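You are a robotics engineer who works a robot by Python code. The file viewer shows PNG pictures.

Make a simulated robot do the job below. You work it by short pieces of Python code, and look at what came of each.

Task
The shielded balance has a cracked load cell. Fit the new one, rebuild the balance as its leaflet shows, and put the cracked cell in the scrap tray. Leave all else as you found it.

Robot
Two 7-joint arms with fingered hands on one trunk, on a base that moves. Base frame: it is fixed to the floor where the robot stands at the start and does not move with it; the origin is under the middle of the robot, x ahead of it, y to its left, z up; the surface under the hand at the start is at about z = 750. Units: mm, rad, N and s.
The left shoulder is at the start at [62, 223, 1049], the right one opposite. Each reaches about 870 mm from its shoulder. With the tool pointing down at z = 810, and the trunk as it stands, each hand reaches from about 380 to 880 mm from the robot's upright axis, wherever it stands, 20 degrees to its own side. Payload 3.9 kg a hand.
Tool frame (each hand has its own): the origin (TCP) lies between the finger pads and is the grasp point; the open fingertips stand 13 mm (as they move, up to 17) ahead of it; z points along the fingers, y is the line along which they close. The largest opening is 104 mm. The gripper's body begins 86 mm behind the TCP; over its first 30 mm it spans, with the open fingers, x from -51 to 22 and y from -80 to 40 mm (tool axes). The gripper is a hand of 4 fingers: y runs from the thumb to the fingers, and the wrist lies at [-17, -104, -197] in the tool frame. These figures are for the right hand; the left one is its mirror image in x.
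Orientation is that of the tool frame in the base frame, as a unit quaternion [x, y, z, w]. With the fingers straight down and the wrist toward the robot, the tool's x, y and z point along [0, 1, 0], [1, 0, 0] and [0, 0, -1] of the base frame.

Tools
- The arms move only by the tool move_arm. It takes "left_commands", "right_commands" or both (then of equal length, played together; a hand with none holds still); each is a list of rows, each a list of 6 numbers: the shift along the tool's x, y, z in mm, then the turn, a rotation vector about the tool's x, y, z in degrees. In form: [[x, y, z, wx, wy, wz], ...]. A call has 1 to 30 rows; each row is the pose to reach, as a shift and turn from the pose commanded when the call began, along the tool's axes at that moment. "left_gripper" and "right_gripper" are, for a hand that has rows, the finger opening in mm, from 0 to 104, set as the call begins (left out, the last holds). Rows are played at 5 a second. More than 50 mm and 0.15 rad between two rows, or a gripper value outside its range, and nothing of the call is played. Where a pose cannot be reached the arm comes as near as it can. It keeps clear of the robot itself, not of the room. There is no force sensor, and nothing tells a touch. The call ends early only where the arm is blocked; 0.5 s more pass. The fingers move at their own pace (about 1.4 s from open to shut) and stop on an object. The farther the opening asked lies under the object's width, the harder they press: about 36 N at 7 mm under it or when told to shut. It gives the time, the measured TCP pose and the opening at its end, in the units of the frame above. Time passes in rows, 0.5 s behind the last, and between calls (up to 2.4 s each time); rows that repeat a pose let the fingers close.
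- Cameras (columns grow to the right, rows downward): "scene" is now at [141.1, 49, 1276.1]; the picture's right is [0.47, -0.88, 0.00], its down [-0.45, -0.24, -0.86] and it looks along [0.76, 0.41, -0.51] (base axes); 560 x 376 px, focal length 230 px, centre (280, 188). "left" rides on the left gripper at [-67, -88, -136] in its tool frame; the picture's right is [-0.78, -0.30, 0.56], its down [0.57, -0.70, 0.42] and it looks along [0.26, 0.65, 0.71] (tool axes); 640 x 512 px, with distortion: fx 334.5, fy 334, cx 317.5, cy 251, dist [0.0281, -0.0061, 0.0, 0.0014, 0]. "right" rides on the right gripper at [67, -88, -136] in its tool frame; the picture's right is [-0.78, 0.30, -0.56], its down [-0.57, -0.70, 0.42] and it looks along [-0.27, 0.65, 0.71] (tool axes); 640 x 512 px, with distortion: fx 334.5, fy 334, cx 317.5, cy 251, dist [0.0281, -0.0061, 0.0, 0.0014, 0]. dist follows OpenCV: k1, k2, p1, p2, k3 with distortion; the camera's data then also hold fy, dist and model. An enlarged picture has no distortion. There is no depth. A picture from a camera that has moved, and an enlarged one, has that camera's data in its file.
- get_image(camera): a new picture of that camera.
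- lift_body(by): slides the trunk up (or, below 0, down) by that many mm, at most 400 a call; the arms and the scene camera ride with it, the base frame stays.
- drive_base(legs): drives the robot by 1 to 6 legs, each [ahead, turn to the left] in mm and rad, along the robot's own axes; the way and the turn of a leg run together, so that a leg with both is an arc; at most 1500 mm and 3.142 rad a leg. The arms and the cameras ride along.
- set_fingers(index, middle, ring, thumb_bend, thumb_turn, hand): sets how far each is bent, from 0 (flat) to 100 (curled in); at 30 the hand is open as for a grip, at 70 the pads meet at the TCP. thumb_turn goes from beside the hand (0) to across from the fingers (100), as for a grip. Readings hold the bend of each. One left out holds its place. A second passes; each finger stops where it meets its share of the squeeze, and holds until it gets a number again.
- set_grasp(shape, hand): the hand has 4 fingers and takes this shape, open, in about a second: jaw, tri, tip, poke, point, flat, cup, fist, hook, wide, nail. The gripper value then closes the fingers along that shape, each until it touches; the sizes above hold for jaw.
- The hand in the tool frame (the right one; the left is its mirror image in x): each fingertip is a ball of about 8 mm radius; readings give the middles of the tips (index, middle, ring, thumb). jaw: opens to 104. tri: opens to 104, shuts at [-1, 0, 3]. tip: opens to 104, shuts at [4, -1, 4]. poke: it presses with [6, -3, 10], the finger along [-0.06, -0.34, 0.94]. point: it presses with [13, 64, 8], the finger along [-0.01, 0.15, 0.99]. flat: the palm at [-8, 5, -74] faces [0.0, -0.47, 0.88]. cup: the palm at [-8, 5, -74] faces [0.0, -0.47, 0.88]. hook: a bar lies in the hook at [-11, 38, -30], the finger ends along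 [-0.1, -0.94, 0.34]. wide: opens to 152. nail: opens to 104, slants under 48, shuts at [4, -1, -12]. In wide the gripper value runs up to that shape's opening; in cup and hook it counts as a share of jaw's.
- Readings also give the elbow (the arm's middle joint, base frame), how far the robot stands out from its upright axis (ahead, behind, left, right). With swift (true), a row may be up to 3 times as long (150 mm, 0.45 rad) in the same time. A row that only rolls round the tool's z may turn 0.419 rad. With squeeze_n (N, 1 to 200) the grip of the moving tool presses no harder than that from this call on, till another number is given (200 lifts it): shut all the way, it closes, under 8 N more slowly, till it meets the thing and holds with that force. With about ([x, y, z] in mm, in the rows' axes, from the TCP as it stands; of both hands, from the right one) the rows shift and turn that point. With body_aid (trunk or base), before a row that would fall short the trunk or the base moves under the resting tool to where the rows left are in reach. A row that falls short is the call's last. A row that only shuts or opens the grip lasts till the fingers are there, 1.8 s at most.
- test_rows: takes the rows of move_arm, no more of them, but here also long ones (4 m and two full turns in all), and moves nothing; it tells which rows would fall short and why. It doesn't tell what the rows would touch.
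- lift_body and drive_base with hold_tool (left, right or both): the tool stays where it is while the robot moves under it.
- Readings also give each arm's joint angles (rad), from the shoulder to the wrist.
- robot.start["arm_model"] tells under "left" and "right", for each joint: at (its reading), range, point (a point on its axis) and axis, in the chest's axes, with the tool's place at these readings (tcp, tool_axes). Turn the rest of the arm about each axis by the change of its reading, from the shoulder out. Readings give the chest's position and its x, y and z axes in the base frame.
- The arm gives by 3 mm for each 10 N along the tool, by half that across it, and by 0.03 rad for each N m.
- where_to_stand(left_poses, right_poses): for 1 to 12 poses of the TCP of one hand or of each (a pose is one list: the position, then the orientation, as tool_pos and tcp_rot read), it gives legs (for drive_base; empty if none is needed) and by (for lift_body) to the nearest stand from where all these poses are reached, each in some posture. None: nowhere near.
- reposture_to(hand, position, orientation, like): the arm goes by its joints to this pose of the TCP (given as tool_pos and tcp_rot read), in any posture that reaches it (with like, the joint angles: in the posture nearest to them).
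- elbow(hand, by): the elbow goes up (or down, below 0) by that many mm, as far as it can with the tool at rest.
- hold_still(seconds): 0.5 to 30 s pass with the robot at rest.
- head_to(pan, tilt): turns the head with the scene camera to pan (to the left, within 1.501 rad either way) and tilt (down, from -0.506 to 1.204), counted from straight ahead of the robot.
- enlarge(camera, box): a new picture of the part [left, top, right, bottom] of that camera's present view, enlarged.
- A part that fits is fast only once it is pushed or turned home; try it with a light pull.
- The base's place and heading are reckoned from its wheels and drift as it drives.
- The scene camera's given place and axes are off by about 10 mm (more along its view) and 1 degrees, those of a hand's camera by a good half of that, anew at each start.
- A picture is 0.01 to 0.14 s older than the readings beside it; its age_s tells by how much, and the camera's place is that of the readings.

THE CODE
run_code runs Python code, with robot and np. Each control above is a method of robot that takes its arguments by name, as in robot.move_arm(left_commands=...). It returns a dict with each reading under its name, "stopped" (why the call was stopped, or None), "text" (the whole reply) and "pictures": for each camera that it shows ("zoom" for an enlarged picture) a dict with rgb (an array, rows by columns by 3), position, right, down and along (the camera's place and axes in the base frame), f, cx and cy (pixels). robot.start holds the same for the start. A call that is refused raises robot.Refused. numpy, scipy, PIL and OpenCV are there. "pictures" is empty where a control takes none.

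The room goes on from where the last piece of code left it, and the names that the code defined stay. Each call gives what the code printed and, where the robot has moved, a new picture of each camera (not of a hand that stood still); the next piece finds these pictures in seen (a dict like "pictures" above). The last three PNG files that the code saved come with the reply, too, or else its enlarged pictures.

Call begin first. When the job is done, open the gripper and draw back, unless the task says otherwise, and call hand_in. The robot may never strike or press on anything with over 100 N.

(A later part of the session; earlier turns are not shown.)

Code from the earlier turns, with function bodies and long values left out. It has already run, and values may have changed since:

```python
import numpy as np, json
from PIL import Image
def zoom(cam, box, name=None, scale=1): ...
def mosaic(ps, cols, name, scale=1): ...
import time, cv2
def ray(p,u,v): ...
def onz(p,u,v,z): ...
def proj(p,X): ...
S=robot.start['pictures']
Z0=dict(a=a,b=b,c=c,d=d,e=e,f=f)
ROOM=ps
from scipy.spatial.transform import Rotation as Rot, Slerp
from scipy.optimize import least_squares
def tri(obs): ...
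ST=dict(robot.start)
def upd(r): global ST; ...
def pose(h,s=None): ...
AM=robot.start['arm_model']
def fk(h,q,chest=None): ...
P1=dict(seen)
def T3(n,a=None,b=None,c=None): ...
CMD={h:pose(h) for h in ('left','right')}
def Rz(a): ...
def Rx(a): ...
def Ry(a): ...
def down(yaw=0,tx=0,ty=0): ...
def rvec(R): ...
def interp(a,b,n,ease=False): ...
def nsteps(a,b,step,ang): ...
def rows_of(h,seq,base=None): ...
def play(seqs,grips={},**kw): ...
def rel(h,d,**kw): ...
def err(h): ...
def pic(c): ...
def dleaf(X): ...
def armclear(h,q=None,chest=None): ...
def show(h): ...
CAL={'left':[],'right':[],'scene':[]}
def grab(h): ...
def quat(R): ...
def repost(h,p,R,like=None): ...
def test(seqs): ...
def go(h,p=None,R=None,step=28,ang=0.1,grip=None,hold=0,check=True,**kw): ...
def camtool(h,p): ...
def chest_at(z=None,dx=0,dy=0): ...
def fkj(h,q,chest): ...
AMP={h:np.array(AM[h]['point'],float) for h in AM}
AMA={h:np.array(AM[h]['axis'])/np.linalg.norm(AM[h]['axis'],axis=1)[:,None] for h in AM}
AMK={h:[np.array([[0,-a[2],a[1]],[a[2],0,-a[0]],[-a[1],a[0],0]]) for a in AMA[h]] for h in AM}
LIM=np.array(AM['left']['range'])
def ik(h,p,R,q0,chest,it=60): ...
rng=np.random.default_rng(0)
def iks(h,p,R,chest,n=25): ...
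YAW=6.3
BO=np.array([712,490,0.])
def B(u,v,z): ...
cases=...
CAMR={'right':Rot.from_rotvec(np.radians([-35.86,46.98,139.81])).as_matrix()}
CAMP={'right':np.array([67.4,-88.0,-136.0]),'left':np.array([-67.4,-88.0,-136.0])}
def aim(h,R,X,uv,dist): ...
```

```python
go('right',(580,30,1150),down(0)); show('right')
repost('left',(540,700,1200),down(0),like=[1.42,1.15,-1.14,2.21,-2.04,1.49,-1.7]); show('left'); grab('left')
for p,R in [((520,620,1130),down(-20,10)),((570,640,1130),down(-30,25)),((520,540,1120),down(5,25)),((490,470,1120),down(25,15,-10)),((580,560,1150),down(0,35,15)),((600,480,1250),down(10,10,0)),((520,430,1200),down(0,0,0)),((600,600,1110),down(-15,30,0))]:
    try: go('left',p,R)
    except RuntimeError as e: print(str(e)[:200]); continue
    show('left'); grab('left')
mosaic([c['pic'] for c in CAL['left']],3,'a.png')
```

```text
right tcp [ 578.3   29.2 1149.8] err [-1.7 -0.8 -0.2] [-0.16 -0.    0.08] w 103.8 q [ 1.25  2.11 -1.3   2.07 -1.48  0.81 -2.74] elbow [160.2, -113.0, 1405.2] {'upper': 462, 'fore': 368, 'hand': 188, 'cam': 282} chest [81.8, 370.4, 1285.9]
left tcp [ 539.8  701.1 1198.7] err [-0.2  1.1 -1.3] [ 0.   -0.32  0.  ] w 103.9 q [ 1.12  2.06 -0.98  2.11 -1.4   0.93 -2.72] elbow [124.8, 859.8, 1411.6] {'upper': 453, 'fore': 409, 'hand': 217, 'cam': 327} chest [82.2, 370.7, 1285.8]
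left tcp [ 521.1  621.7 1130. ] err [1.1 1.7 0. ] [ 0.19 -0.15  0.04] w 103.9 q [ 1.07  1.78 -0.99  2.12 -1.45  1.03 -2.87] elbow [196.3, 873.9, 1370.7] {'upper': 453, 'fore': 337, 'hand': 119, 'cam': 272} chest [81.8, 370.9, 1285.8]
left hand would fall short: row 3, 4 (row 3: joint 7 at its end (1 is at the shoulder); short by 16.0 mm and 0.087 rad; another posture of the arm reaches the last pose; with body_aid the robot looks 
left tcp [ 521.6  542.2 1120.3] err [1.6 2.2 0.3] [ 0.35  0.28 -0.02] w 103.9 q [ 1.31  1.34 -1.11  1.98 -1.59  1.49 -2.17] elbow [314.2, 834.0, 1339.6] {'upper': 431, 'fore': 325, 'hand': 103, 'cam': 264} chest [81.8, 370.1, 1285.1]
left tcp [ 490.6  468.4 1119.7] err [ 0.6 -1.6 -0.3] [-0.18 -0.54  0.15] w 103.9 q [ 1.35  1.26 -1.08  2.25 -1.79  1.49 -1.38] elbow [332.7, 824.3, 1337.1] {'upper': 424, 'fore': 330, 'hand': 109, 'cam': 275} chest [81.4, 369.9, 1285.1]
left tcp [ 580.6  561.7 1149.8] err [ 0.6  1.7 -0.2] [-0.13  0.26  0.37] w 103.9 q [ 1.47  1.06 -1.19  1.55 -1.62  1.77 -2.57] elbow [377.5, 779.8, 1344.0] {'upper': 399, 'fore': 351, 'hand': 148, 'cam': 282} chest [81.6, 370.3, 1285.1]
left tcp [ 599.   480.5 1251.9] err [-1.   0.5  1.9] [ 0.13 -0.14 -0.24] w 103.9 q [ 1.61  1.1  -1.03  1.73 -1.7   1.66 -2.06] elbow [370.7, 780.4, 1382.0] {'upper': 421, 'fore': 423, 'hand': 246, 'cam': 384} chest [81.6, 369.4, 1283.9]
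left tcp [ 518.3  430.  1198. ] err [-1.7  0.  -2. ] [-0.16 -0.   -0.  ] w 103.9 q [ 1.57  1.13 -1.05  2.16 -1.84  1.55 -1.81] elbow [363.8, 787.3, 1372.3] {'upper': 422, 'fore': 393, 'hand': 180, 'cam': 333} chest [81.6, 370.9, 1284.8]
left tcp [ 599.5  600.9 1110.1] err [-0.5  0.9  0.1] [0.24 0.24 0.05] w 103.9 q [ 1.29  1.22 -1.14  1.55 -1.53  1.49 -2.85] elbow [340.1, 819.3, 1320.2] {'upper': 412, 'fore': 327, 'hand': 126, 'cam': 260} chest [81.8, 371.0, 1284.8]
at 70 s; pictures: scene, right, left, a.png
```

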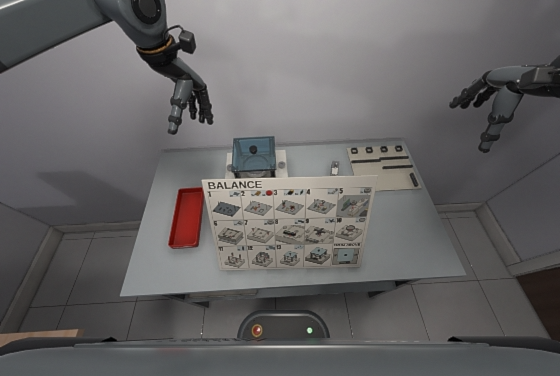

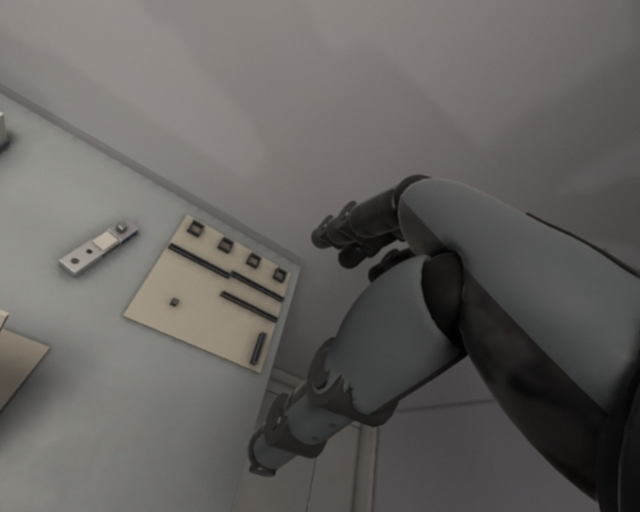

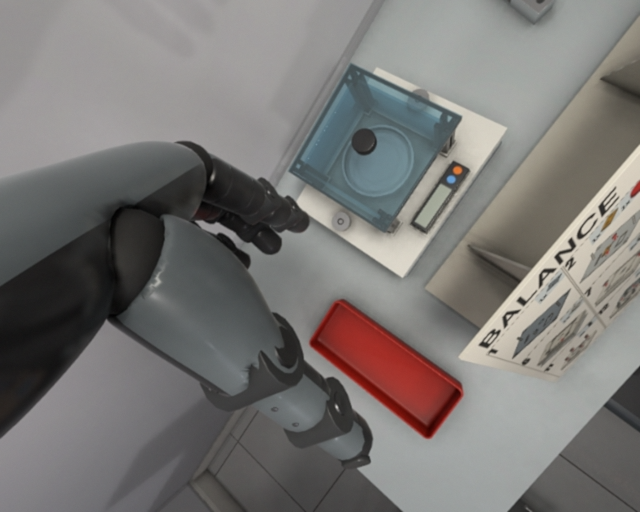

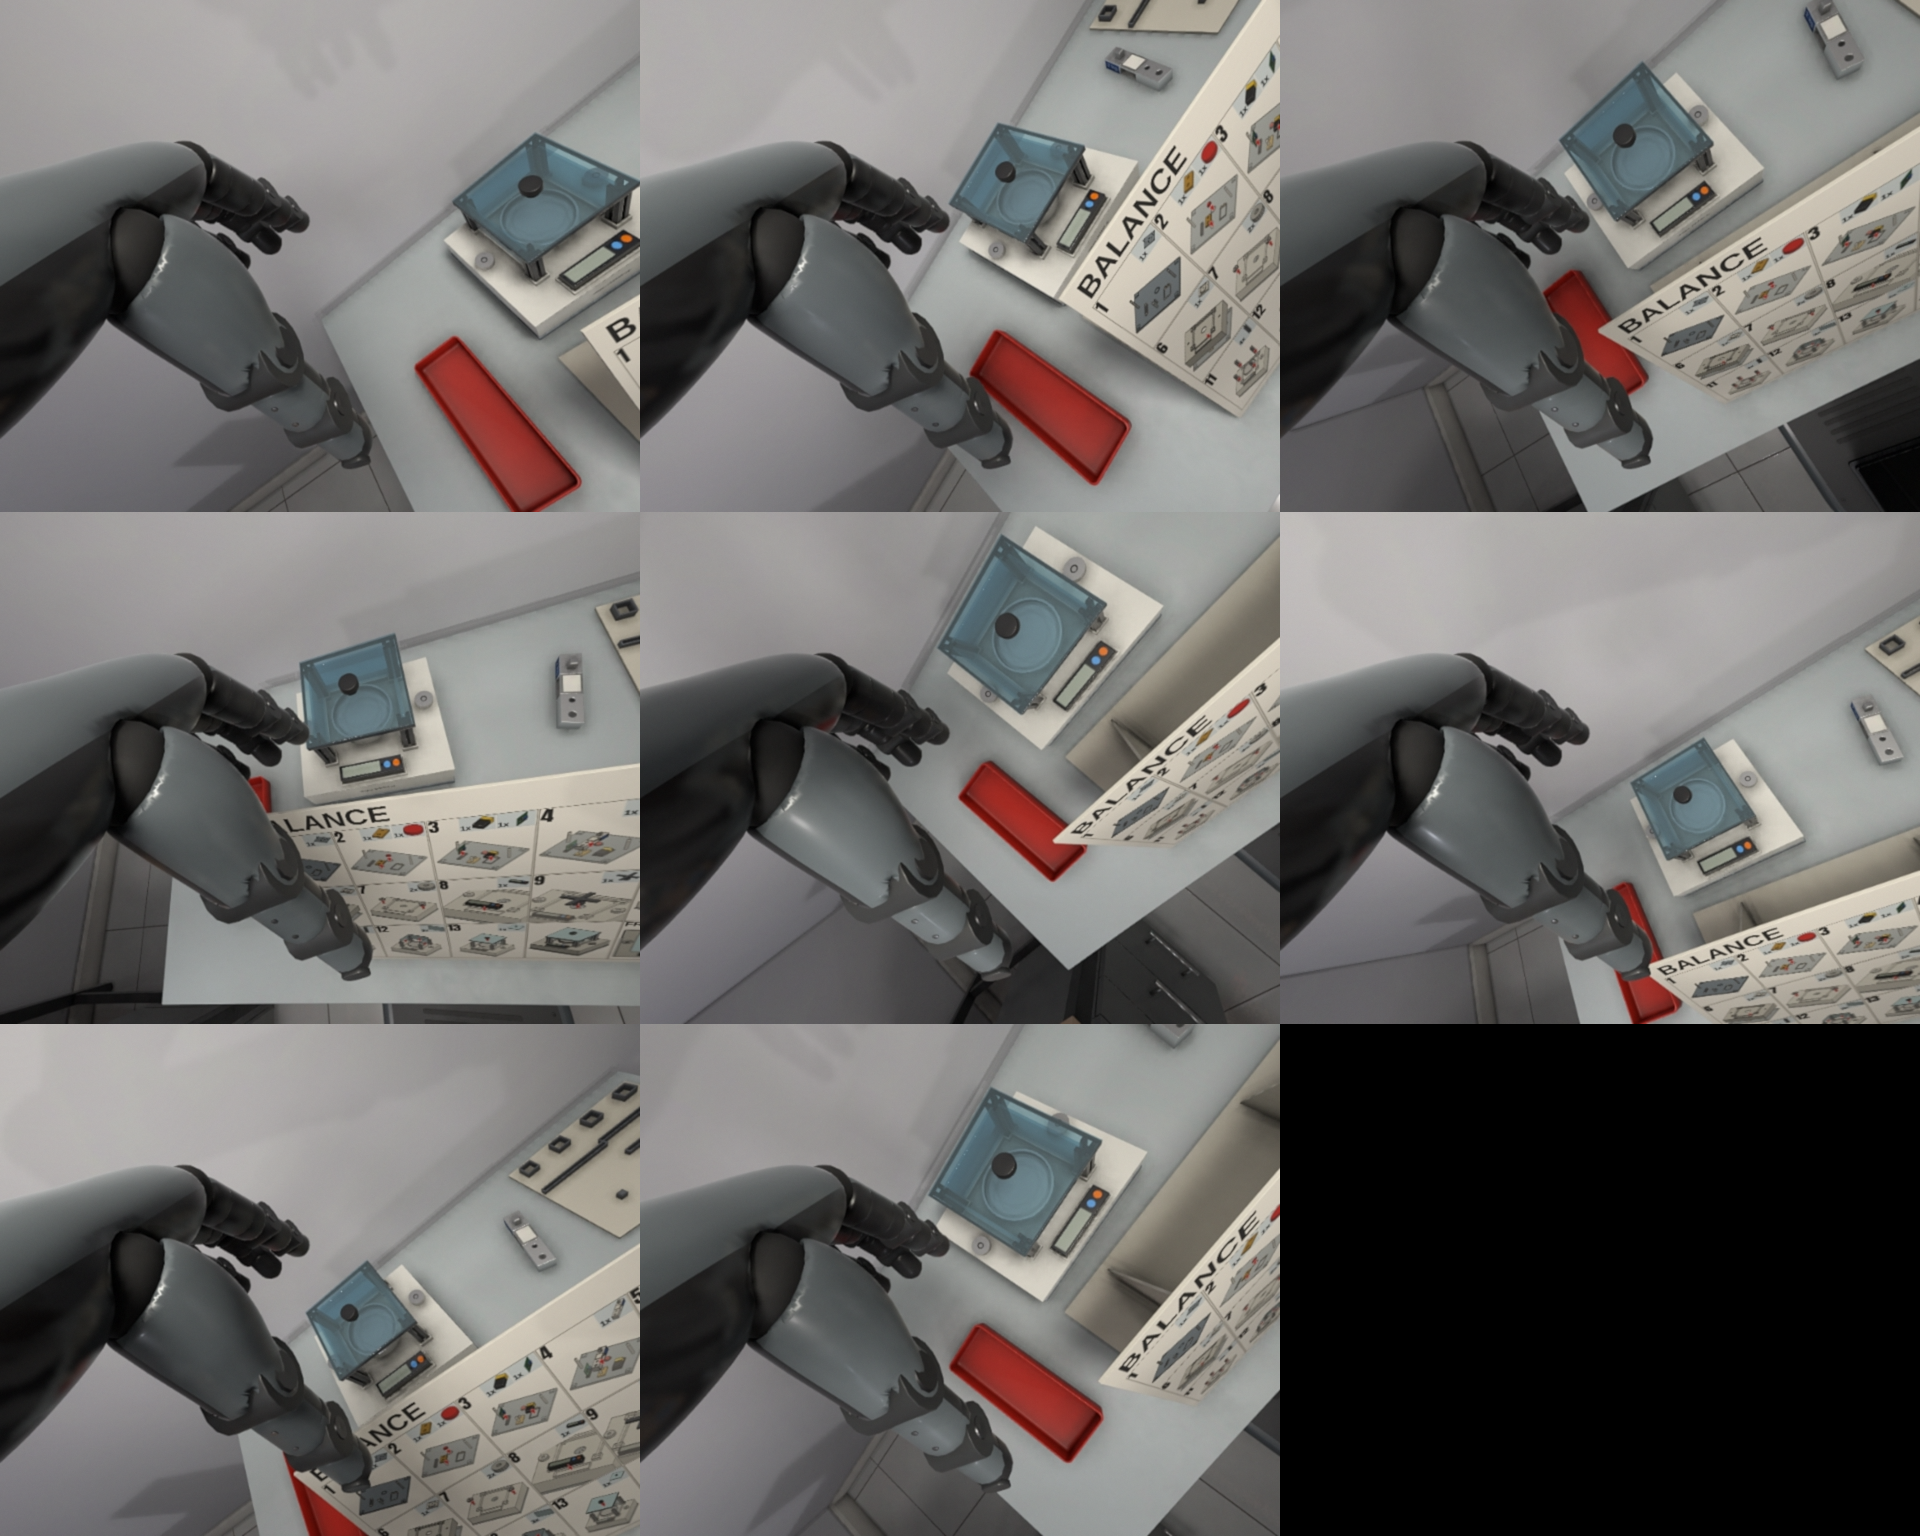

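```python
def blob(rgb,uv,kind,rad=22):
    u,v=int(round(uv[0])),int(round(uv[1]))
    if u<4 or v<4 or u>rgb.shape[1]-5 or v>rgb.shape[0]-5: return None
    x0,y0=max(0,u-rad),max(0,v-rad)
    a=rgb[y0:v+rad,x0:u+rad].astype(float);r,g,b=a[...,0],a[...,1],a[...,2]
    s={'or':r-b,'bl':(b-r),'red':r-g-0.2*b}[kind]
    if kind=='bl': s=s*(b>110)
    if s.max()<45: return None
    m=(s>0.5*s.max()).astype(np.uint8)
    n,lab,stt,cen=cv2.connectedComponentsWithStats(m)
    best=min([i for i in range(1,n) if stt[i,4]>8],key=lambda i:np.hypot(cen[i,0]+x0-uv[0],cen[i,1]+y0-uv[1]),default=None)
    if best is None: return None
    w=np.clip(s-0.3*s.max(),0,0.4*s.max())*cv2.dilate((lab==best).astype(np.uint8),np.ones((3,3)))
    yy,xx=np.mgrid[:w.shape[0],:w.shape[1]]
    return np.array([(w*xx).sum()/w.sum()+x0,(w*yy).sum()/w.sum()+y0])
MAN={('right',0):dict(orange=(130,437),blue=(121,433),hFL=(14,417),hBL=(106,298),hFR=(166,466),nutL=(85,343),nutR=(192,389),lidBL=(134,298),lidBR=(214,337)),
('right',1):dict(orange=(145,334),blue=(136,328),red=(102,407),hFL=(37,293),hBL=(140,210),hFR=(172,372),hBR=(237,282),nutR=(209,307),lidBL=(164,203),lidBR=(235,252)),
('right',2):dict(orange=(56,276),blue=(45,274),red=(40,340),hBR=(137,194),nutR=(117,229),lidBR=(116,161),leafTR=(318,335)),
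('right',4):dict(orange=(107,309),blue=(97,304),red=(64,378),hBR=(199,250),hFR=(144,345),nutR=(172,277),lidBL=(104,172),lidBR=(191,220)),
('right',5):dict(red=(129,160),hBR=(299,174),nutR=(264,182),lidBL=(248,54),lidBR=(305,131)),
('right',6):dict(orange=(241,201),blue=(238,192),red=(157,227),hFL=(177,113),hFR=(247,254),nutR=(309,210),lidBL=(319,75),lidBR=(361,169),leafTL=(83,9),leafTR=(321,491)),
('right',7):dict(orange=(242,215),blue=(233,210),red=(224,304),hFL=(130,173),hBL=(203,64),hFR=(278,254),hBR=(329,152),nutL=(187,108),lidBL=(236,49),lidBR=(330,119),leafTL=(27,165),leafTR=(466,405)),
('right',8):dict(orange=(256,243),blue=(247,243),red=(285,324),hFL=(143,253),hBL=(158,129),hFR=(302,261),hBR=(302,152),nutL=(164,175),lidBL=(181,103),lidBR=(290,122),leafTL=(76,283)),
('right',9):dict(orange=(218,166),blue=(211,158),red=(159,255),hFL=(117,74),hFR=(240,214),hBR=(329,135),nutL=(201,32),lidBR=(338,106)),
('left',0):dict(orange=(626,238),blue=(617,245),hFL=(537,327),hBL=(444,238),nutL=(484,260),lidBL=(452,206),lidBR=(536,133),leafTL=(581,329)),
('left',1):dict(orange=(457,196),blue=(452,205),red=(570,152),hBL=(319,239),hFR=(498,160),nutL=(356,249),lidBR=(358,123),leafTL=(417,300)),
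('left',2):dict(orange=(424,191),blue=(416,197),red=(513,245),hFL=(354,268),hFR=(483,167),hBR=(397,73),nutR=(418,114),lidBL=(279,141),lidBR=(363,62),leafTL=(318,329)),
('left',3):dict(orange=(396,250),blue=(386,252),red=(413,318),hFR=(454,267),hBR=(427,145),nutR=(423,187),lidBL=(299,150),lidBR=(396,122)),
('left',4):dict(orange=(463,139),blue=(456,148),red=(599,196),hFL=(404,237),hFR=(523,92),hBR=(396,14),nutR=(434,56),lidBL=(298,132),lidBR=(363,22),leafTL=(414,329)),
('left',5):dict(orange=(467,334),blue=(459,338),red=(526,425),hFL=(396,383),hFR=(523,323),hBR=(454,228),nutR=(467,266),lidBL=(351,261),lidBR=(425,226),leafTL=(370,450)),
('left',6):dict(orange=(423,335),blue=(415,340),red=(456,388),hBR=(403,241),nutR=(417,273),lidBL=(306,277),lidBR=(370,237)),
('left',7):dict(orange=(457,170),blue=(452,179),hFL=(403,277),hFR=(507,127),hBR=(376,68),nutL=(341,220),lidBL=(290,170),lidBR=(352,64),leafTL=(460,357))}
OBS=[]
for (h,i),d in MAN.items():
    rgb=CAL[h][i]['pic']['rgb'];g=cv2.cvtColor(rgb,cv2.COLOR_RGB2GRAY)
    for n,uv in d.items():
        if n in('orange','blue','red'):
            q=blob(rgb,uv,{'orange':'or','blue':'bl','red':'red'}[n],8 if n!='red' else 16);w=1
        elif n.startswith('nut'):
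            x,y=uv;a=g[y-6:y+7,x-6:x+7].astype(float);a=np.clip(np.median(a)-a-5,0,None);yy,xx=np.mgrid[-6:7,-6:7];a*=np.hypot(xx,yy)<6.5
            q=np.array([x+(a*xx).sum()/a.sum(),y+(a*yy).sum()/a.sum()]);w=.7
        else:
            q=cv2.cornerSubPix(g,np.array([[uv]],np.float32),(4,4),(-1,-1),(3,30,0.01))[0,0];w=.6
        if q is None or np.hypot(*(q-uv))>3: print('skip',h,i,n,q,uv);continue
        OBS.append((h,i,n,np.array(q,float),w))
NAMES=sorted({o[2] for o in OBS});IM=sorted({o[:2] for o in OBS})
def corr(p,dt,dr):
    C=np.array([p['right'],p['down'],p['along']]).T
    U,_,V=np.linalg.svd(C);C=U@V
    q=dict(p);q['position']=np.array(p['position'])+C@dt;C=C@Rot.from_rotvec(dr).as_matrix()
    q['right'],q['down'],q['along']=C.T;return q
X0=np.array([tri([(CAL[h][i]['pic'],*q) for h,i,m,q,w in OBS if m==n])[0] for n in NAMES])
def unpack(x):
    M={'right':x[:6],'left':x[6:12]};X=x[12:12+3*len(NAMES)].reshape(-1,3);D=x[12+3*len(NAMES):].reshape(-1,6);return M,X,D
def res(x):
    M,X,D=unpack(x);cams={}
    for k,(h,i) in enumerate(IM): cams[h,i]=corr(CAL[h][i]['pic'],M[h][:3]+D[k,:3],(M[h][3:]+D[k,3:])*1e-3)
    r=[(proj(cams[h,i],X[NAMES.index(n)])[0]-q)*w/0.3 for h,i,n,q,w in OBS]
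    return np.r_[np.ravel(r),(D[:,:3]/0.65).ravel(),(D[:,3:]/1.3).ravel(),x[:12]/np.array([6,6,6,12,12,12]*2)]
sol=least_squares(res,np.r_[np.zeros(12),X0.ravel(),np.zeros(6*len(IM))],loss='soft_l1')
M,X,D=unpack(sol.x);print(M);cov=np.linalg.inv(sol.jac.T@sol.jac);print('sd',np.sqrt(np.diag(cov))[:18])
r=res(sol.x)[:2*len(OBS)];print('rms',np.sqrt((r**2).mean()),D.std(0))
PT=dict(zip(NAMES,X))
for n in NAMES:print(n,PT[n])
```

```text
skip right 0 hFL [ 12.89 414.04] (14, 417)
skip right 1 hFL [ 37.45 289.79] (37, 293)
skip right 1 lidBR [235.53 255.35] (235, 252)
skip right 6 hFR [250.81 253.63] (247, 254)
skip left 1 orange [453.81 195.66] (457, 196)
skip left 1 blue [448.89 203.67] (452, 205)
skip left 4 hFL [401.02 237.64] (404, 237)
skip left 4 lidBL [296.46 135.13] (298, 132)
skip left 5 leafTL [367.79 453.28] (370, 450)
skip left 6 red [449.57 388.35] (456, 388)
skip left 6 lidBR [366.68 235.88] (370, 237)
{'right': array([ 2.51, -5.25, -5.07, -2.34, 18.33,  3.81]), 'left': array([ 4.89,  7.39,  6.48,  4.24, -8.17, -1.6 ])}
sd [0.89 0.99 1.21 1.98 1.86 1.9  1.04 0.98 1.12 2.21 1.95 1.89 0.83 0.86 1.66 1.75 1.16 2.9 ]
rms 2.6512817377619884 [0.54 0.18 0.28 0.52 0.52 0.45]
blue [619.69 462.03 836.52]
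hBL [772.85 611.46 814.02]
hBR [795.5  397.5  816.51]
hFL [587.05 590.81 814.7 ]
hFR [611.38 376.21 814.48]
leafTL [ 516.52  586.11 1014.54]
leafTR [ 547.42  167.73 1016.92]
lidBL [768.09 572.34 896.85]
lidBR [782.91 434.45 897.71]
nutL [696.37 584.76 831.05]
nutR [717.19 406.51 829.67]
orange [621.1  449.72 836.53]
red [507.13 425.58 982.15]
at 70 s; pictures: none, as the robot has not moved
```

```python
tiles=[]
rr=r.reshape(-1,2)
for (h,i,n,q,w),e in zip(OBS,rr):
    if np.hypot(*e)>3: print(h,i,n,e*0.3/w)
def cam_k(h,i):
    k=IM.index((h,i));return corr(CAL[h][i]['pic'],M[h][:3]+D[k,:3],(M[h][3:]+D[k,3:])*1e-3)
rows=[]
for n in NAMES:
    row=[]
    for (h,i) in IM:
        t=np.zeros((100,100,3),np.uint8)
        for o in OBS:
            if o[:3]==(h,i,n):
                q=o[3];pp=proj(cam_k(h,i),PT[n])[0]
                A=np.array([[5,0,50-5*q[0]],[0,5,50-5*q[1]]]);t=cv2.warpAffine(CAL[h][i]['pic']['rgb'],A,(100,100),flags=cv2.INTER_CUBIC)
                cv2.circle(t,(50,50),1,(0,255,0),-1);cv2.circle(t,tuple(int(round(z)) for z in 50+5*(pp-q)),1,(255,0,255),-1)
        row.append(t)
    rows.append(np.hstack(row))
Image.fromarray(np.vstack(rows)).save('a.png')
```

```text
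right 0 nutR [2.72 1.  ]
right 1 hBL [-4.8  -0.55]
right 1 hFR [3.54 1.7 ]
right 4 hFR [ 3.94 -0.54]
left 0 hFL [-2.03 -0.18]
left 0 lidBL [-0.39 -4.88]
left 2 hFL [-6.12 -0.02]
left 3 hFR [ -0.64 -11.78]
left 5 lidBL [-0.87  9.14]
left 6 lidBL [-0.23 11.07]
at 70 s; pictures: a.png
```

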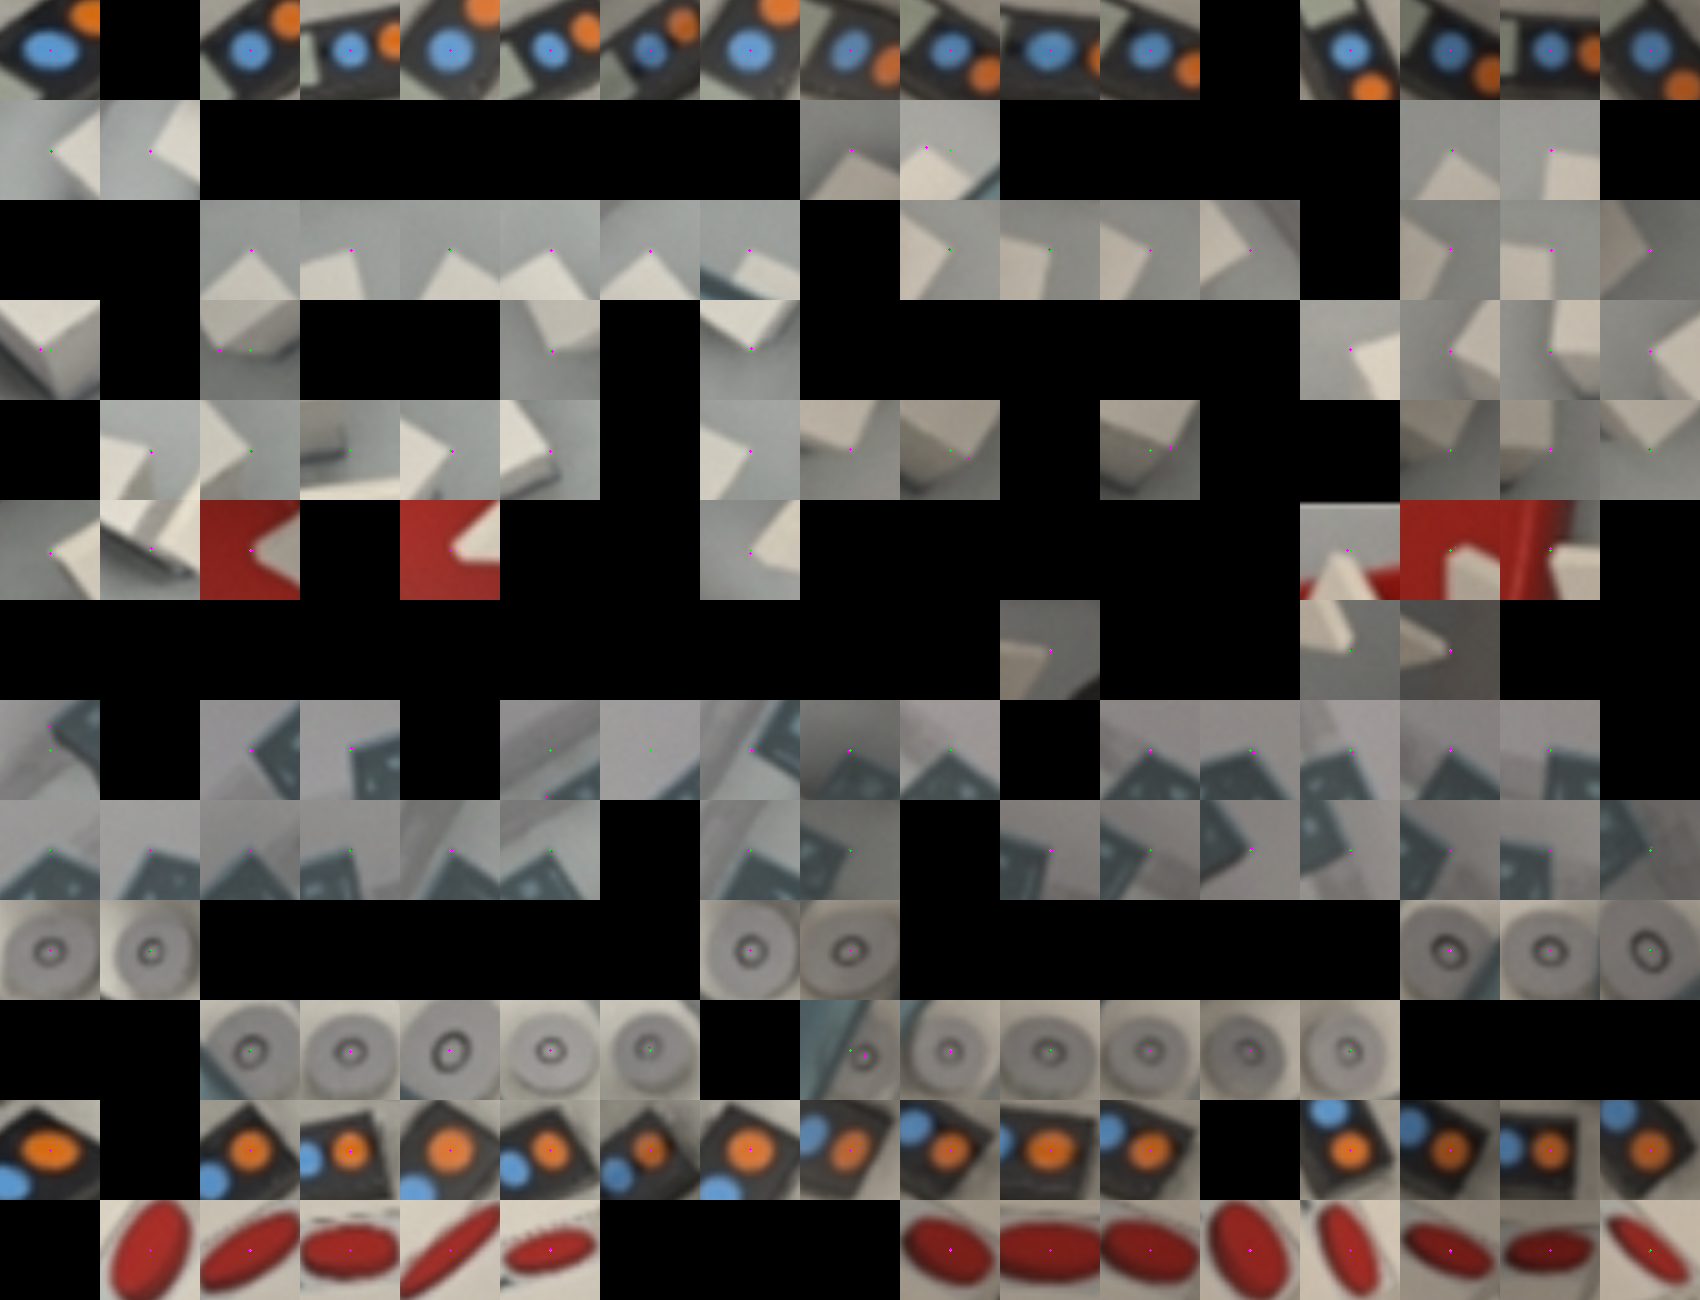

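```python
OBS=[o for o,e in zip(OBS,rr) if np.hypot(*e)<3]
sol=least_squares(res,sol.x,loss='soft_l1')
M,X,D=unpack(sol.x);print(M);r=res(sol.x)[:2*len(OBS)];print('rms',np.sqrt((r**2).mean()),D.std(0))
PT=dict(zip(NAMES,X))
for n in NAMES:print(n,PT[n])
MOUNT={h:M[h].copy() for h in M}
def cc(p,h): return corr(p,MOUNT[h][:3],MOUNT[h][3:]*1e-3)
print('disc',tri([(ROOM[1],(1082-840)/1.5,371/1.5),(Z0['d'],252/1.5,491/1.5),(S['scene'],180,325)]))
print('box',tri([(ROOM[1],(1227-840)/1.5,357/1.5),(ROOM[3],(1306-840)/1.5,(901-564)/1.5)]))
for z in (150,200,250,300): print(z,onz(ROOM[1],(1150-840)/1.5,389/1.5,z))
a=zoom('scene',[150,260,410,376]);Image.fromarray(a['rgb']).resize((1120,752)).save('a.png')
```

```text
{'right': array([ 2.46, -4.84, -5.3 , -1.7 , 18.34,  3.97]), 'left': array([ 4.96,  7.68,  6.25,  4.58, -8.23, -1.82])}
rms 0.37368278252853887 [0.55 0.18 0.3  0.46 0.51 0.37]
blue [619.62 462.03 836.31]
hBL [772.02 611.61 815.24]
hBR [795.54 397.46 816.46]
hFL [587.2  591.23 814.15]
hFR [611.39 376.21 815.01]
leafTL [ 516.26  586.19 1014.51]
leafTR [ 547.23  167.6  1016.94]
lidBL [767.57 572.35 897.62]
lidBR [782.95 434.46 897.64]
nutL [696.21 584.87 831.2 ]
nutR [716.64 406.41 830.59]
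orange [621.04 449.71 836.31]
red [506.91 425.53 982.09]
disc (array([383.81, 599.6 , 402.97]), [2.5, 4.0, 1.6])
box (array([412.55, 110.8 , 489.18]), [7.5, 7.5])
150 [366.7  441.09 150.  ]
200 [358.05 425.61 200.  ]
250 [349.41 410.14 250.  ]
300 [340.76 394.66 300.  ]
at 70 s; pictures: a.png
```

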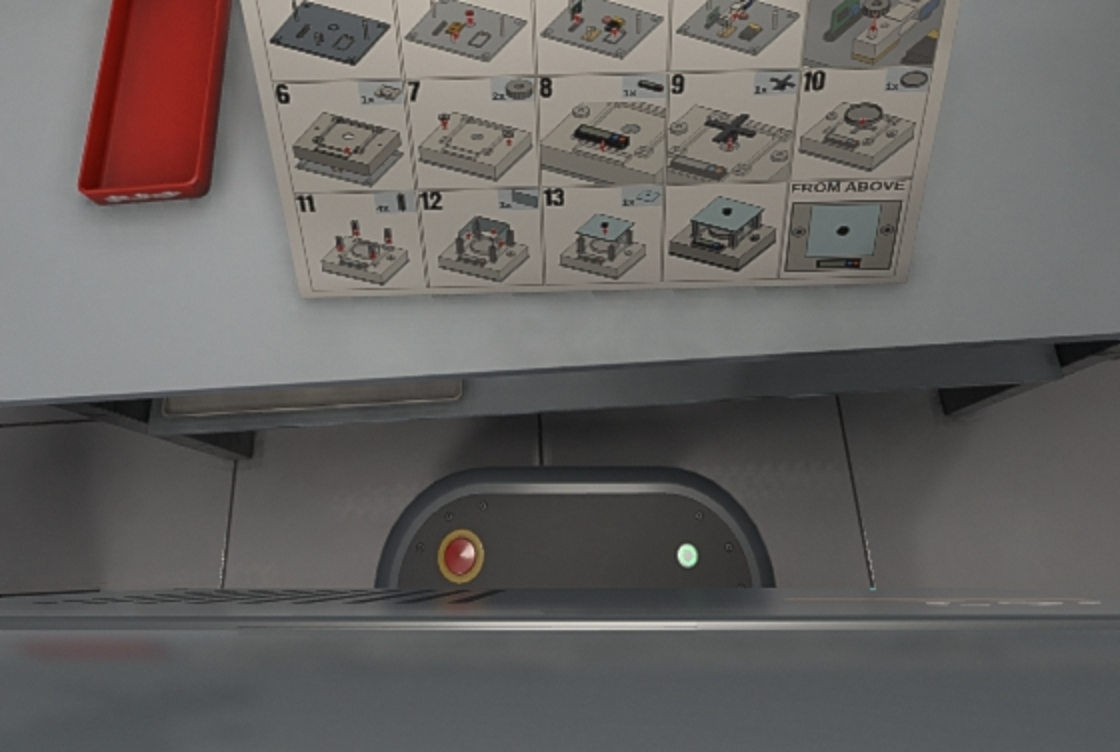

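```python
sc=pic('scene')
print('led',tri([(cc(CAL['right'][5]['pic'],'right'),18,443),(sc,310,330),(P1['scene'],307,330)]))
mosaic([CAL['right'][7]['pic'],CAL['right'][8]['pic'],CAL['right'][9]['pic'],CAL['left'][2]['pic']],2,'a.png',1.3)
```

```text
led (array([238.53, 254.2 , 298.86]), [8.8, 5.7, 3.1])
at 70 s; pictures: a.png
```

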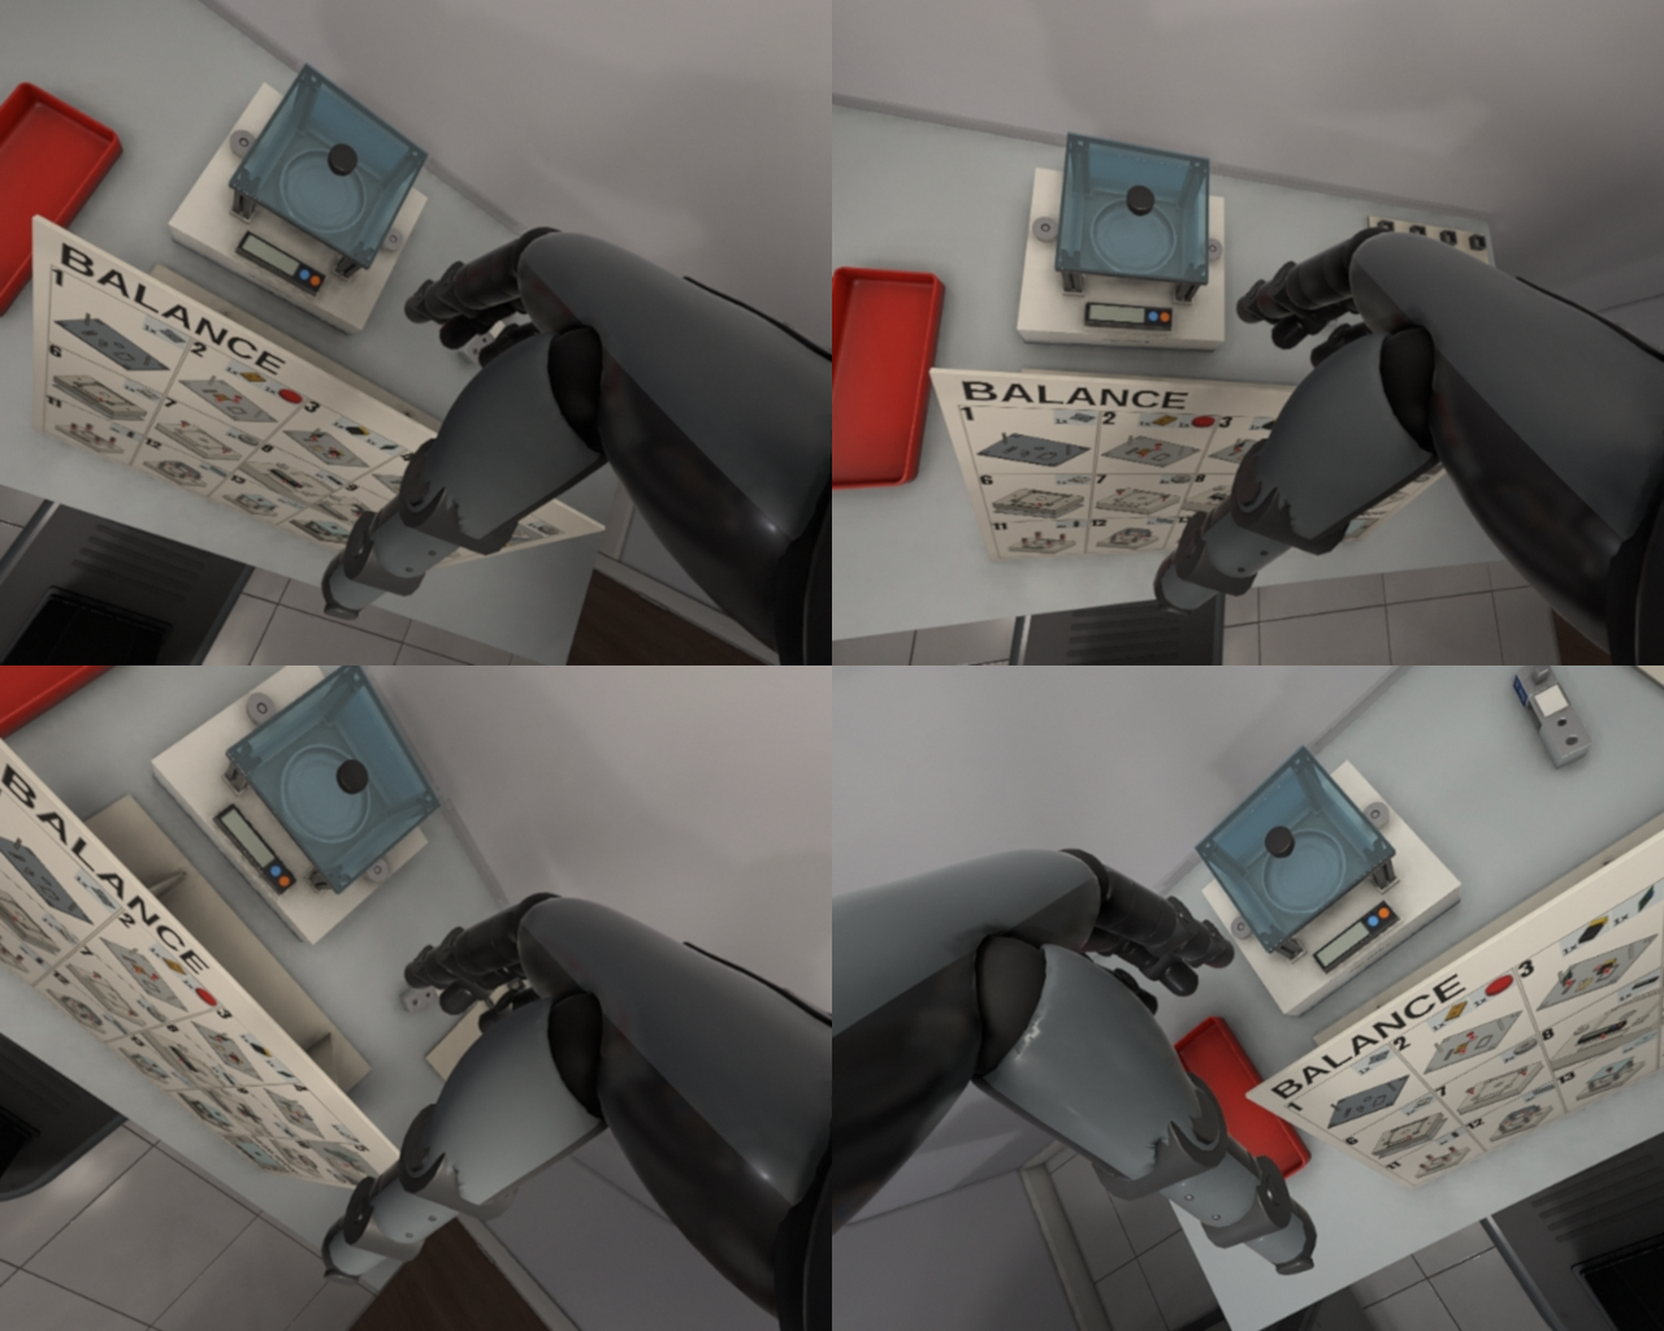

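```python
r=upd(robot.drive_base(legs=[[90,0.05]]))
for h in CMD: CMD[h]=pose(h)
print(ST['robot x, y, heading']); show('left');show('right')
for sh in ['tip','nail','tri','flat','poke','jaw']:
    r=upd(robot.set_grasp(shape=sh,hand='right'))
    print(sh,r['right_width'],r['right_bend'],r['right_fingertips'])
    if sh in('tip','nail','tri','jaw'):
        for w in (50,30,10):
            r=go('right',grip=w,hold=4,check=False); print('   ',w,r['right_width'],r['right_bend'],r['right_fingertips'])
            if w==30: globals()['im_'+sh]=[pic('right'),zoom('scene',[420,20,560,150])]
mosaic(im_tip+im_nail+im_tri+im_jaw,4,'a.png',0.8)
```

```text
[174.5, 377.5, 0.099]
left tcp [ 682.5  630.2 1108.3] err [0. 0. 0.] [0. 0. 0.] w 103.9 q [ 1.29  1.22 -1.14  1.55 -1.53  1.49 -2.85] elbow [408.4, 838.2, 1319.6] {'upper': 373, 'fore': 354, 'hand': 196, 'cam': 291} chest [174.6, 377.6, 1284.9]
right tcp [ 685.6   59.2 1149.2] err [0. 0. 0.] [0. 0. 0.] w 103.8 q [ 1.25  2.11 -1.3   2.07 -1.47  0.81 -2.74] elbow [274.7, -103.4, 1402.5] {'upper': 384, 'fore': 352, 'hand': 214, 'cam': 274} chest [174.6, 377.6, 1284.9]
tip 98.3 [32.0, 90.0, 92.0, 30.0, 98.0] [[11.7, 58.6, 3.4], [-10.9, -3.2, -40.8], [-30.6, -6.7, -48.6], [0.1, -60.2, 1.1]]
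    50 48.8 [52.0, 93.0, 95.0, 53.0, 100.0] [[10.6, 32.5, 3.8], [-10.5, -3.0, -45.5], [-29.9, -7.3, -53.9], [-0.5, -33.2, 2.0]]
    30 29.8 [60.0, 93.0, 95.0, 60.0, 100.0] [[8.1, 21.2, 4.1], [-11.1, -4.3, -46.6], [-29.9, -7.3, -53.9], [0.6, -24.1, 3.0]]
    10 8.9 [67.0, 93.0, 95.0, 67.0, 100.0] [[7.9, 12.6, 3.8], [-11.1, -4.3, -46.6], [-29.9, -7.3, -53.9], [0.4, -14.0, 3.8]]
nail 98.1 [32.0, 93.0, 95.0, 31.0, 98.0] [[11.9, 57.3, 3.1], [-11.1, -4.3, -46.6], [-29.9, -7.3, -53.9], [-0.4, -59.4, 1.5]]
    50 50.2 [59.0, 93.0, 95.0, 40.0, 100.0] [[9.9, 32.0, -9.7], [-11.1, -4.3, -46.6], [-29.9, -7.3, -53.9], [0.9, -32.5, -10.6]]
    30 29.2 [71.0, 93.0, 95.0, 50.0, 100.0] [[8.9, 22.3, -12.4], [-11.7, -4.1, -44.9], [-29.9, -7.3, -53.9], [0.0, -23.0, -12.6]]
    10 10.8 [74.0, 93.0, 95.0, 50.0, 100.0] [[7.5, 11.7, -11.8], [-11.7, -4.1, -44.9], [-29.9, -7.3, -53.9], [1.8, -13.7, -13.4]]
tri 93.6 [32.0, 35.0, 95.0, 15.0, 98.0] [[12.0, 57.9, 2.5], [-11.0, 53.1, 4.4], [-29.9, -7.3, -53.9], [-0.2, -59.0, 2.0]]
    50 50.0 [51.0, 51.0, 95.0, 52.0, 100.0] [[10.9, 32.8, 3.3], [-11.0, 32.6, 4.4], [-29.9, -7.3, -53.9], [-0.7, -33.6, 3.5]]
    30 28.3 [59.0, 59.0, 95.0, 60.0, 100.0] [[9.3, 23.2, 4.1], [-10.9, 22.1, 5.2], [-29.9, -7.3, -53.9], [0.2, -23.3, 3.1]]
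    10 11.3 [67.0, 66.0, 95.0, 65.0, 100.0] [[7.9, 11.4, 3.1], [-10.8, 12.5, 3.9], [-29.9, -7.3, -53.9], [-0.1, -13.8, 1.5]]
flat 0.0 [1.0, 3.0, 7.0, 75.0, 7.0] [[16.4, 94.3, -22.0], [-10.5, 101.5, -14.0], [-38.6, 88.9, -15.2], [46.4, 52.5, -45.5]]
poke 0.0 [72.0, 92.0, 92.0, 100.0, 85.0] [[5.5, -4.4, 1.7], [-10.8, -2.6, -44.2], [-29.9, -6.0, -48.8], [18.0, 3.2, -32.6]]
jaw 95.5 [32.0, 33.0, 36.0, 35.0, 97.0] [[12.0, 55.7, 3.3], [-11.2, 55.4, 5.3], [-33.8, 50.7, 2.4], [1.0, -57.2, 2.5]]
    50 50.0 [51.0, 51.0, 51.0, 51.0, 100.0] [[9.9, 32.1, 3.9], [-10.6, 32.7, 4.1], [-31.6, 33.1, 0.1], [0.3, -33.7, 3.0]]
    30 29.1 [58.0, 58.0, 58.0, 59.0, 100.0] [[8.4, 23.0, 4.1], [-10.3, 23.2, 4.0], [-30.6, 22.5, 0.1], [0.0, -23.8, 3.4]]
    10 9.0 [66.0, 66.0, 66.0, 66.0, 100.0] [[8.2, 11.9, 4.5], [-10.9, 13.2, 4.1], [-30.6, 12.4, -0.7], [-0.4, -13.7, 2.9]]
at 101 s; pictures: scene, right, left
```

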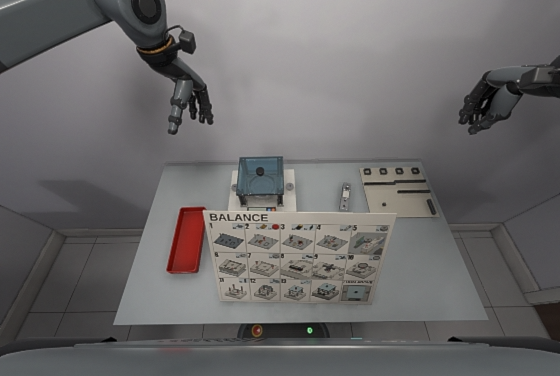

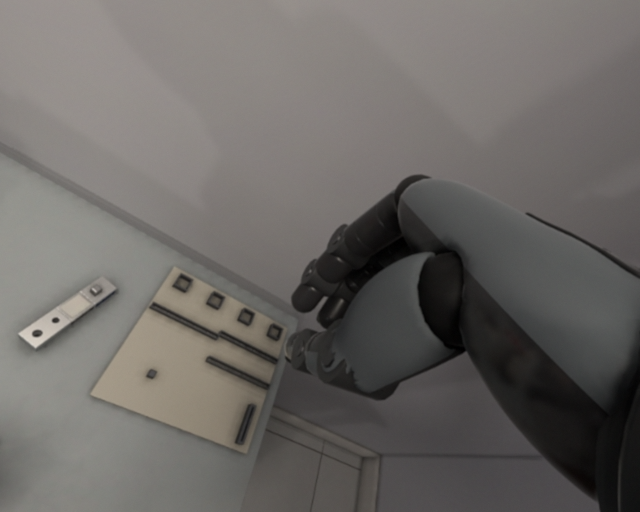

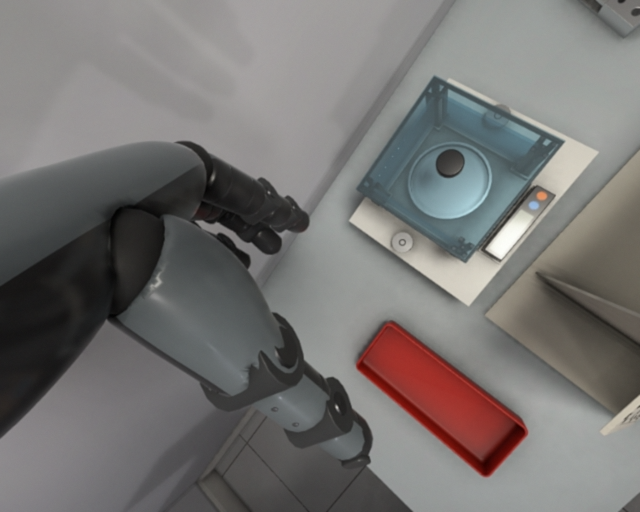

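View /workdir/runs/start0/a.png

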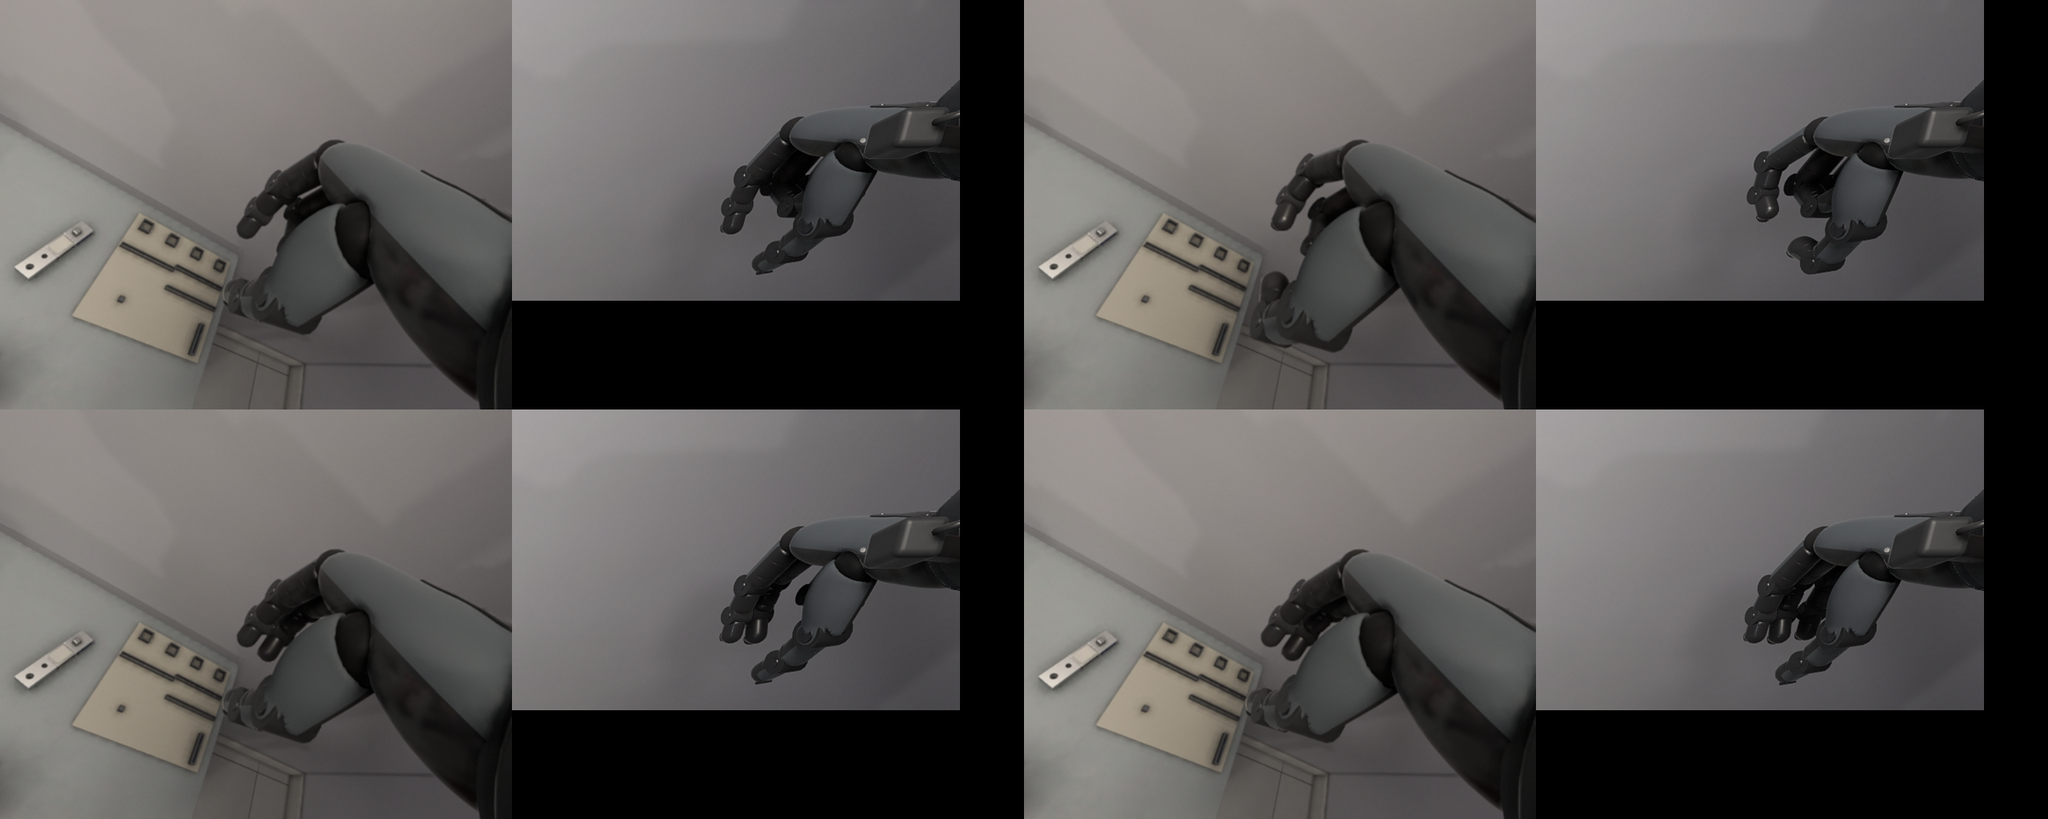

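```python
o=(PT['nutL']+PT['nutR'])/2;o[2]=0
yw=np.degrees(np.mean([np.arctan2(*(np.array([1,-1])*(PT[b]-PT[a])[:2])) for a,b in [('nutL','nutR'),('hFL','hFR'),('hBL','hBR'),('lidBL','lidBR')]]))
PB={n:Rz(-yw)@(PT[n]-o) for n in PT};print(o,yw)
for n in PB:print(n,PB[n])
BO=o.copy();YAW=yw
LEAFB=np.array([Rz(-yw)@(np.array(x,float)-o) for x in ([366,570,750],[397,152,750],PT['leafTR'],PT['leafTL'])])
def detect(p,n,pred):
    rgb=p['rgb'];g=cv2.cvtColor(rgb,cv2.COLOR_RGB2GRAY);x,y=[int(round(z)) for z in pred]
    if not(12<x<rgb.shape[1]-12 and 12<y<rgb.shape[0]-12): return None
    s=p['f']/np.linalg.norm(B(*PB[n])-p['position'])
    if n in('orange','blue'): return blob(rgb,pred,{'orange':'or','blue':'bl'}[n],int(9*s)+2)
    if n.startswith('nut'):
        k=int(7*s)
        for _ in range(3):
            a=g[y-k:y+k+1,x-k:x+k+1].astype(float)
            if a.shape!=(2*k+1,2*k+1): return None
            a=np.clip(np.median(a)-a-5,0,None);yy,xx=np.mgrid[-k:k+1,-k:k+1];a*=np.hypot(xx,yy)<k+.5
            if a.sum()==0: return None
            q=np.array([x+(a*xx).sum()/a.sum(),y+(a*yy).sum()/a.sum()]);x,y=[int(round(z)) for z in q]
        return q
    return cv2.cornerSubPix(g,np.array([[pred]],np.float32),(4,4),(-1,-1),(3,30,0.01))[0,0]
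def fitB(obs):
    def f(x): return np.ravel([proj(p,np.r_[x[0],x[1],x[3]]+Rz(x[2])@PB[n])[0]-q for p,n,q in obs])
    s=least_squares(f,[BO[0],BO[1],YAW,0],loss='soft_l1',f_scale=0.5);return s.x,np.abs(f(s.x)).reshape(-1,2).max(1)
p=cc(pic('left'),'left')
obs=[(p,n,detect(p,n,q)) for n,q in dict(orange=(541,196),blue=(533,205),nutL=(402,242),hFR=(598,152),hFL=(469,304),hBL=(349,219),lidBR=(436,75)).items()]
x,e=fitB(obs);print(x,e);BO[:2]=x[:2];YAW=x[2]
LEAF=np.array([B(*x) for x in LEAFB])
go('left',B(-30,110,1010),down(-15,15));show('left')
a=zoom('left',[330,60,640,320]);Image.fromarray(a['rgb']).resize((1280,1024),Image.LANCZOS).save('a.png');ZA=cc(a,'left')
```

```text
[706.42 495.64   0.  ] 6.395951442526615
blue [-90.01 -23.73 836.31]
hBL [ 78.1  107.95 815.24]
hBR [  77.63 -107.49  816.46]
hFL [-107.83  108.28  814.15]
hFR [-107.75 -108.1   815.01]
leafTL [-178.89  111.17 1014.51]
leafTR [-194.75 -308.27 1016.94]
lidBL [ 69.31  69.42 897.62]
lidBR [ 69.23 -69.33 897.64]
nutL [ -0.21  89.81 831.2 ]
nutR [  0.21 -89.81 830.59]
orange [-89.97 -36.13 836.31]
red [-206.08  -47.44  982.09]
[706.68 495.34   6.46  -0.1 ] [0.08 0.13 0.24 0.15 0.42 0.19 0.16]
left tcp [ 661.5  602.4 1008.1] err [-2.99  1.14 -1.9 ] [-0.21 -0.22 -0.06] w 103.9 q [ 1.07  1.32 -1.16  1.85 -1.78  1.05 -2.68] elbow [369.4, 860.7, 1293.2] {'upper': 380, 'fore': 239, 'hand': 142, 'cam': 167} chest [171.8, 377.5, 1285.3]
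at 103 s; pictures: scene, left, a.png
```

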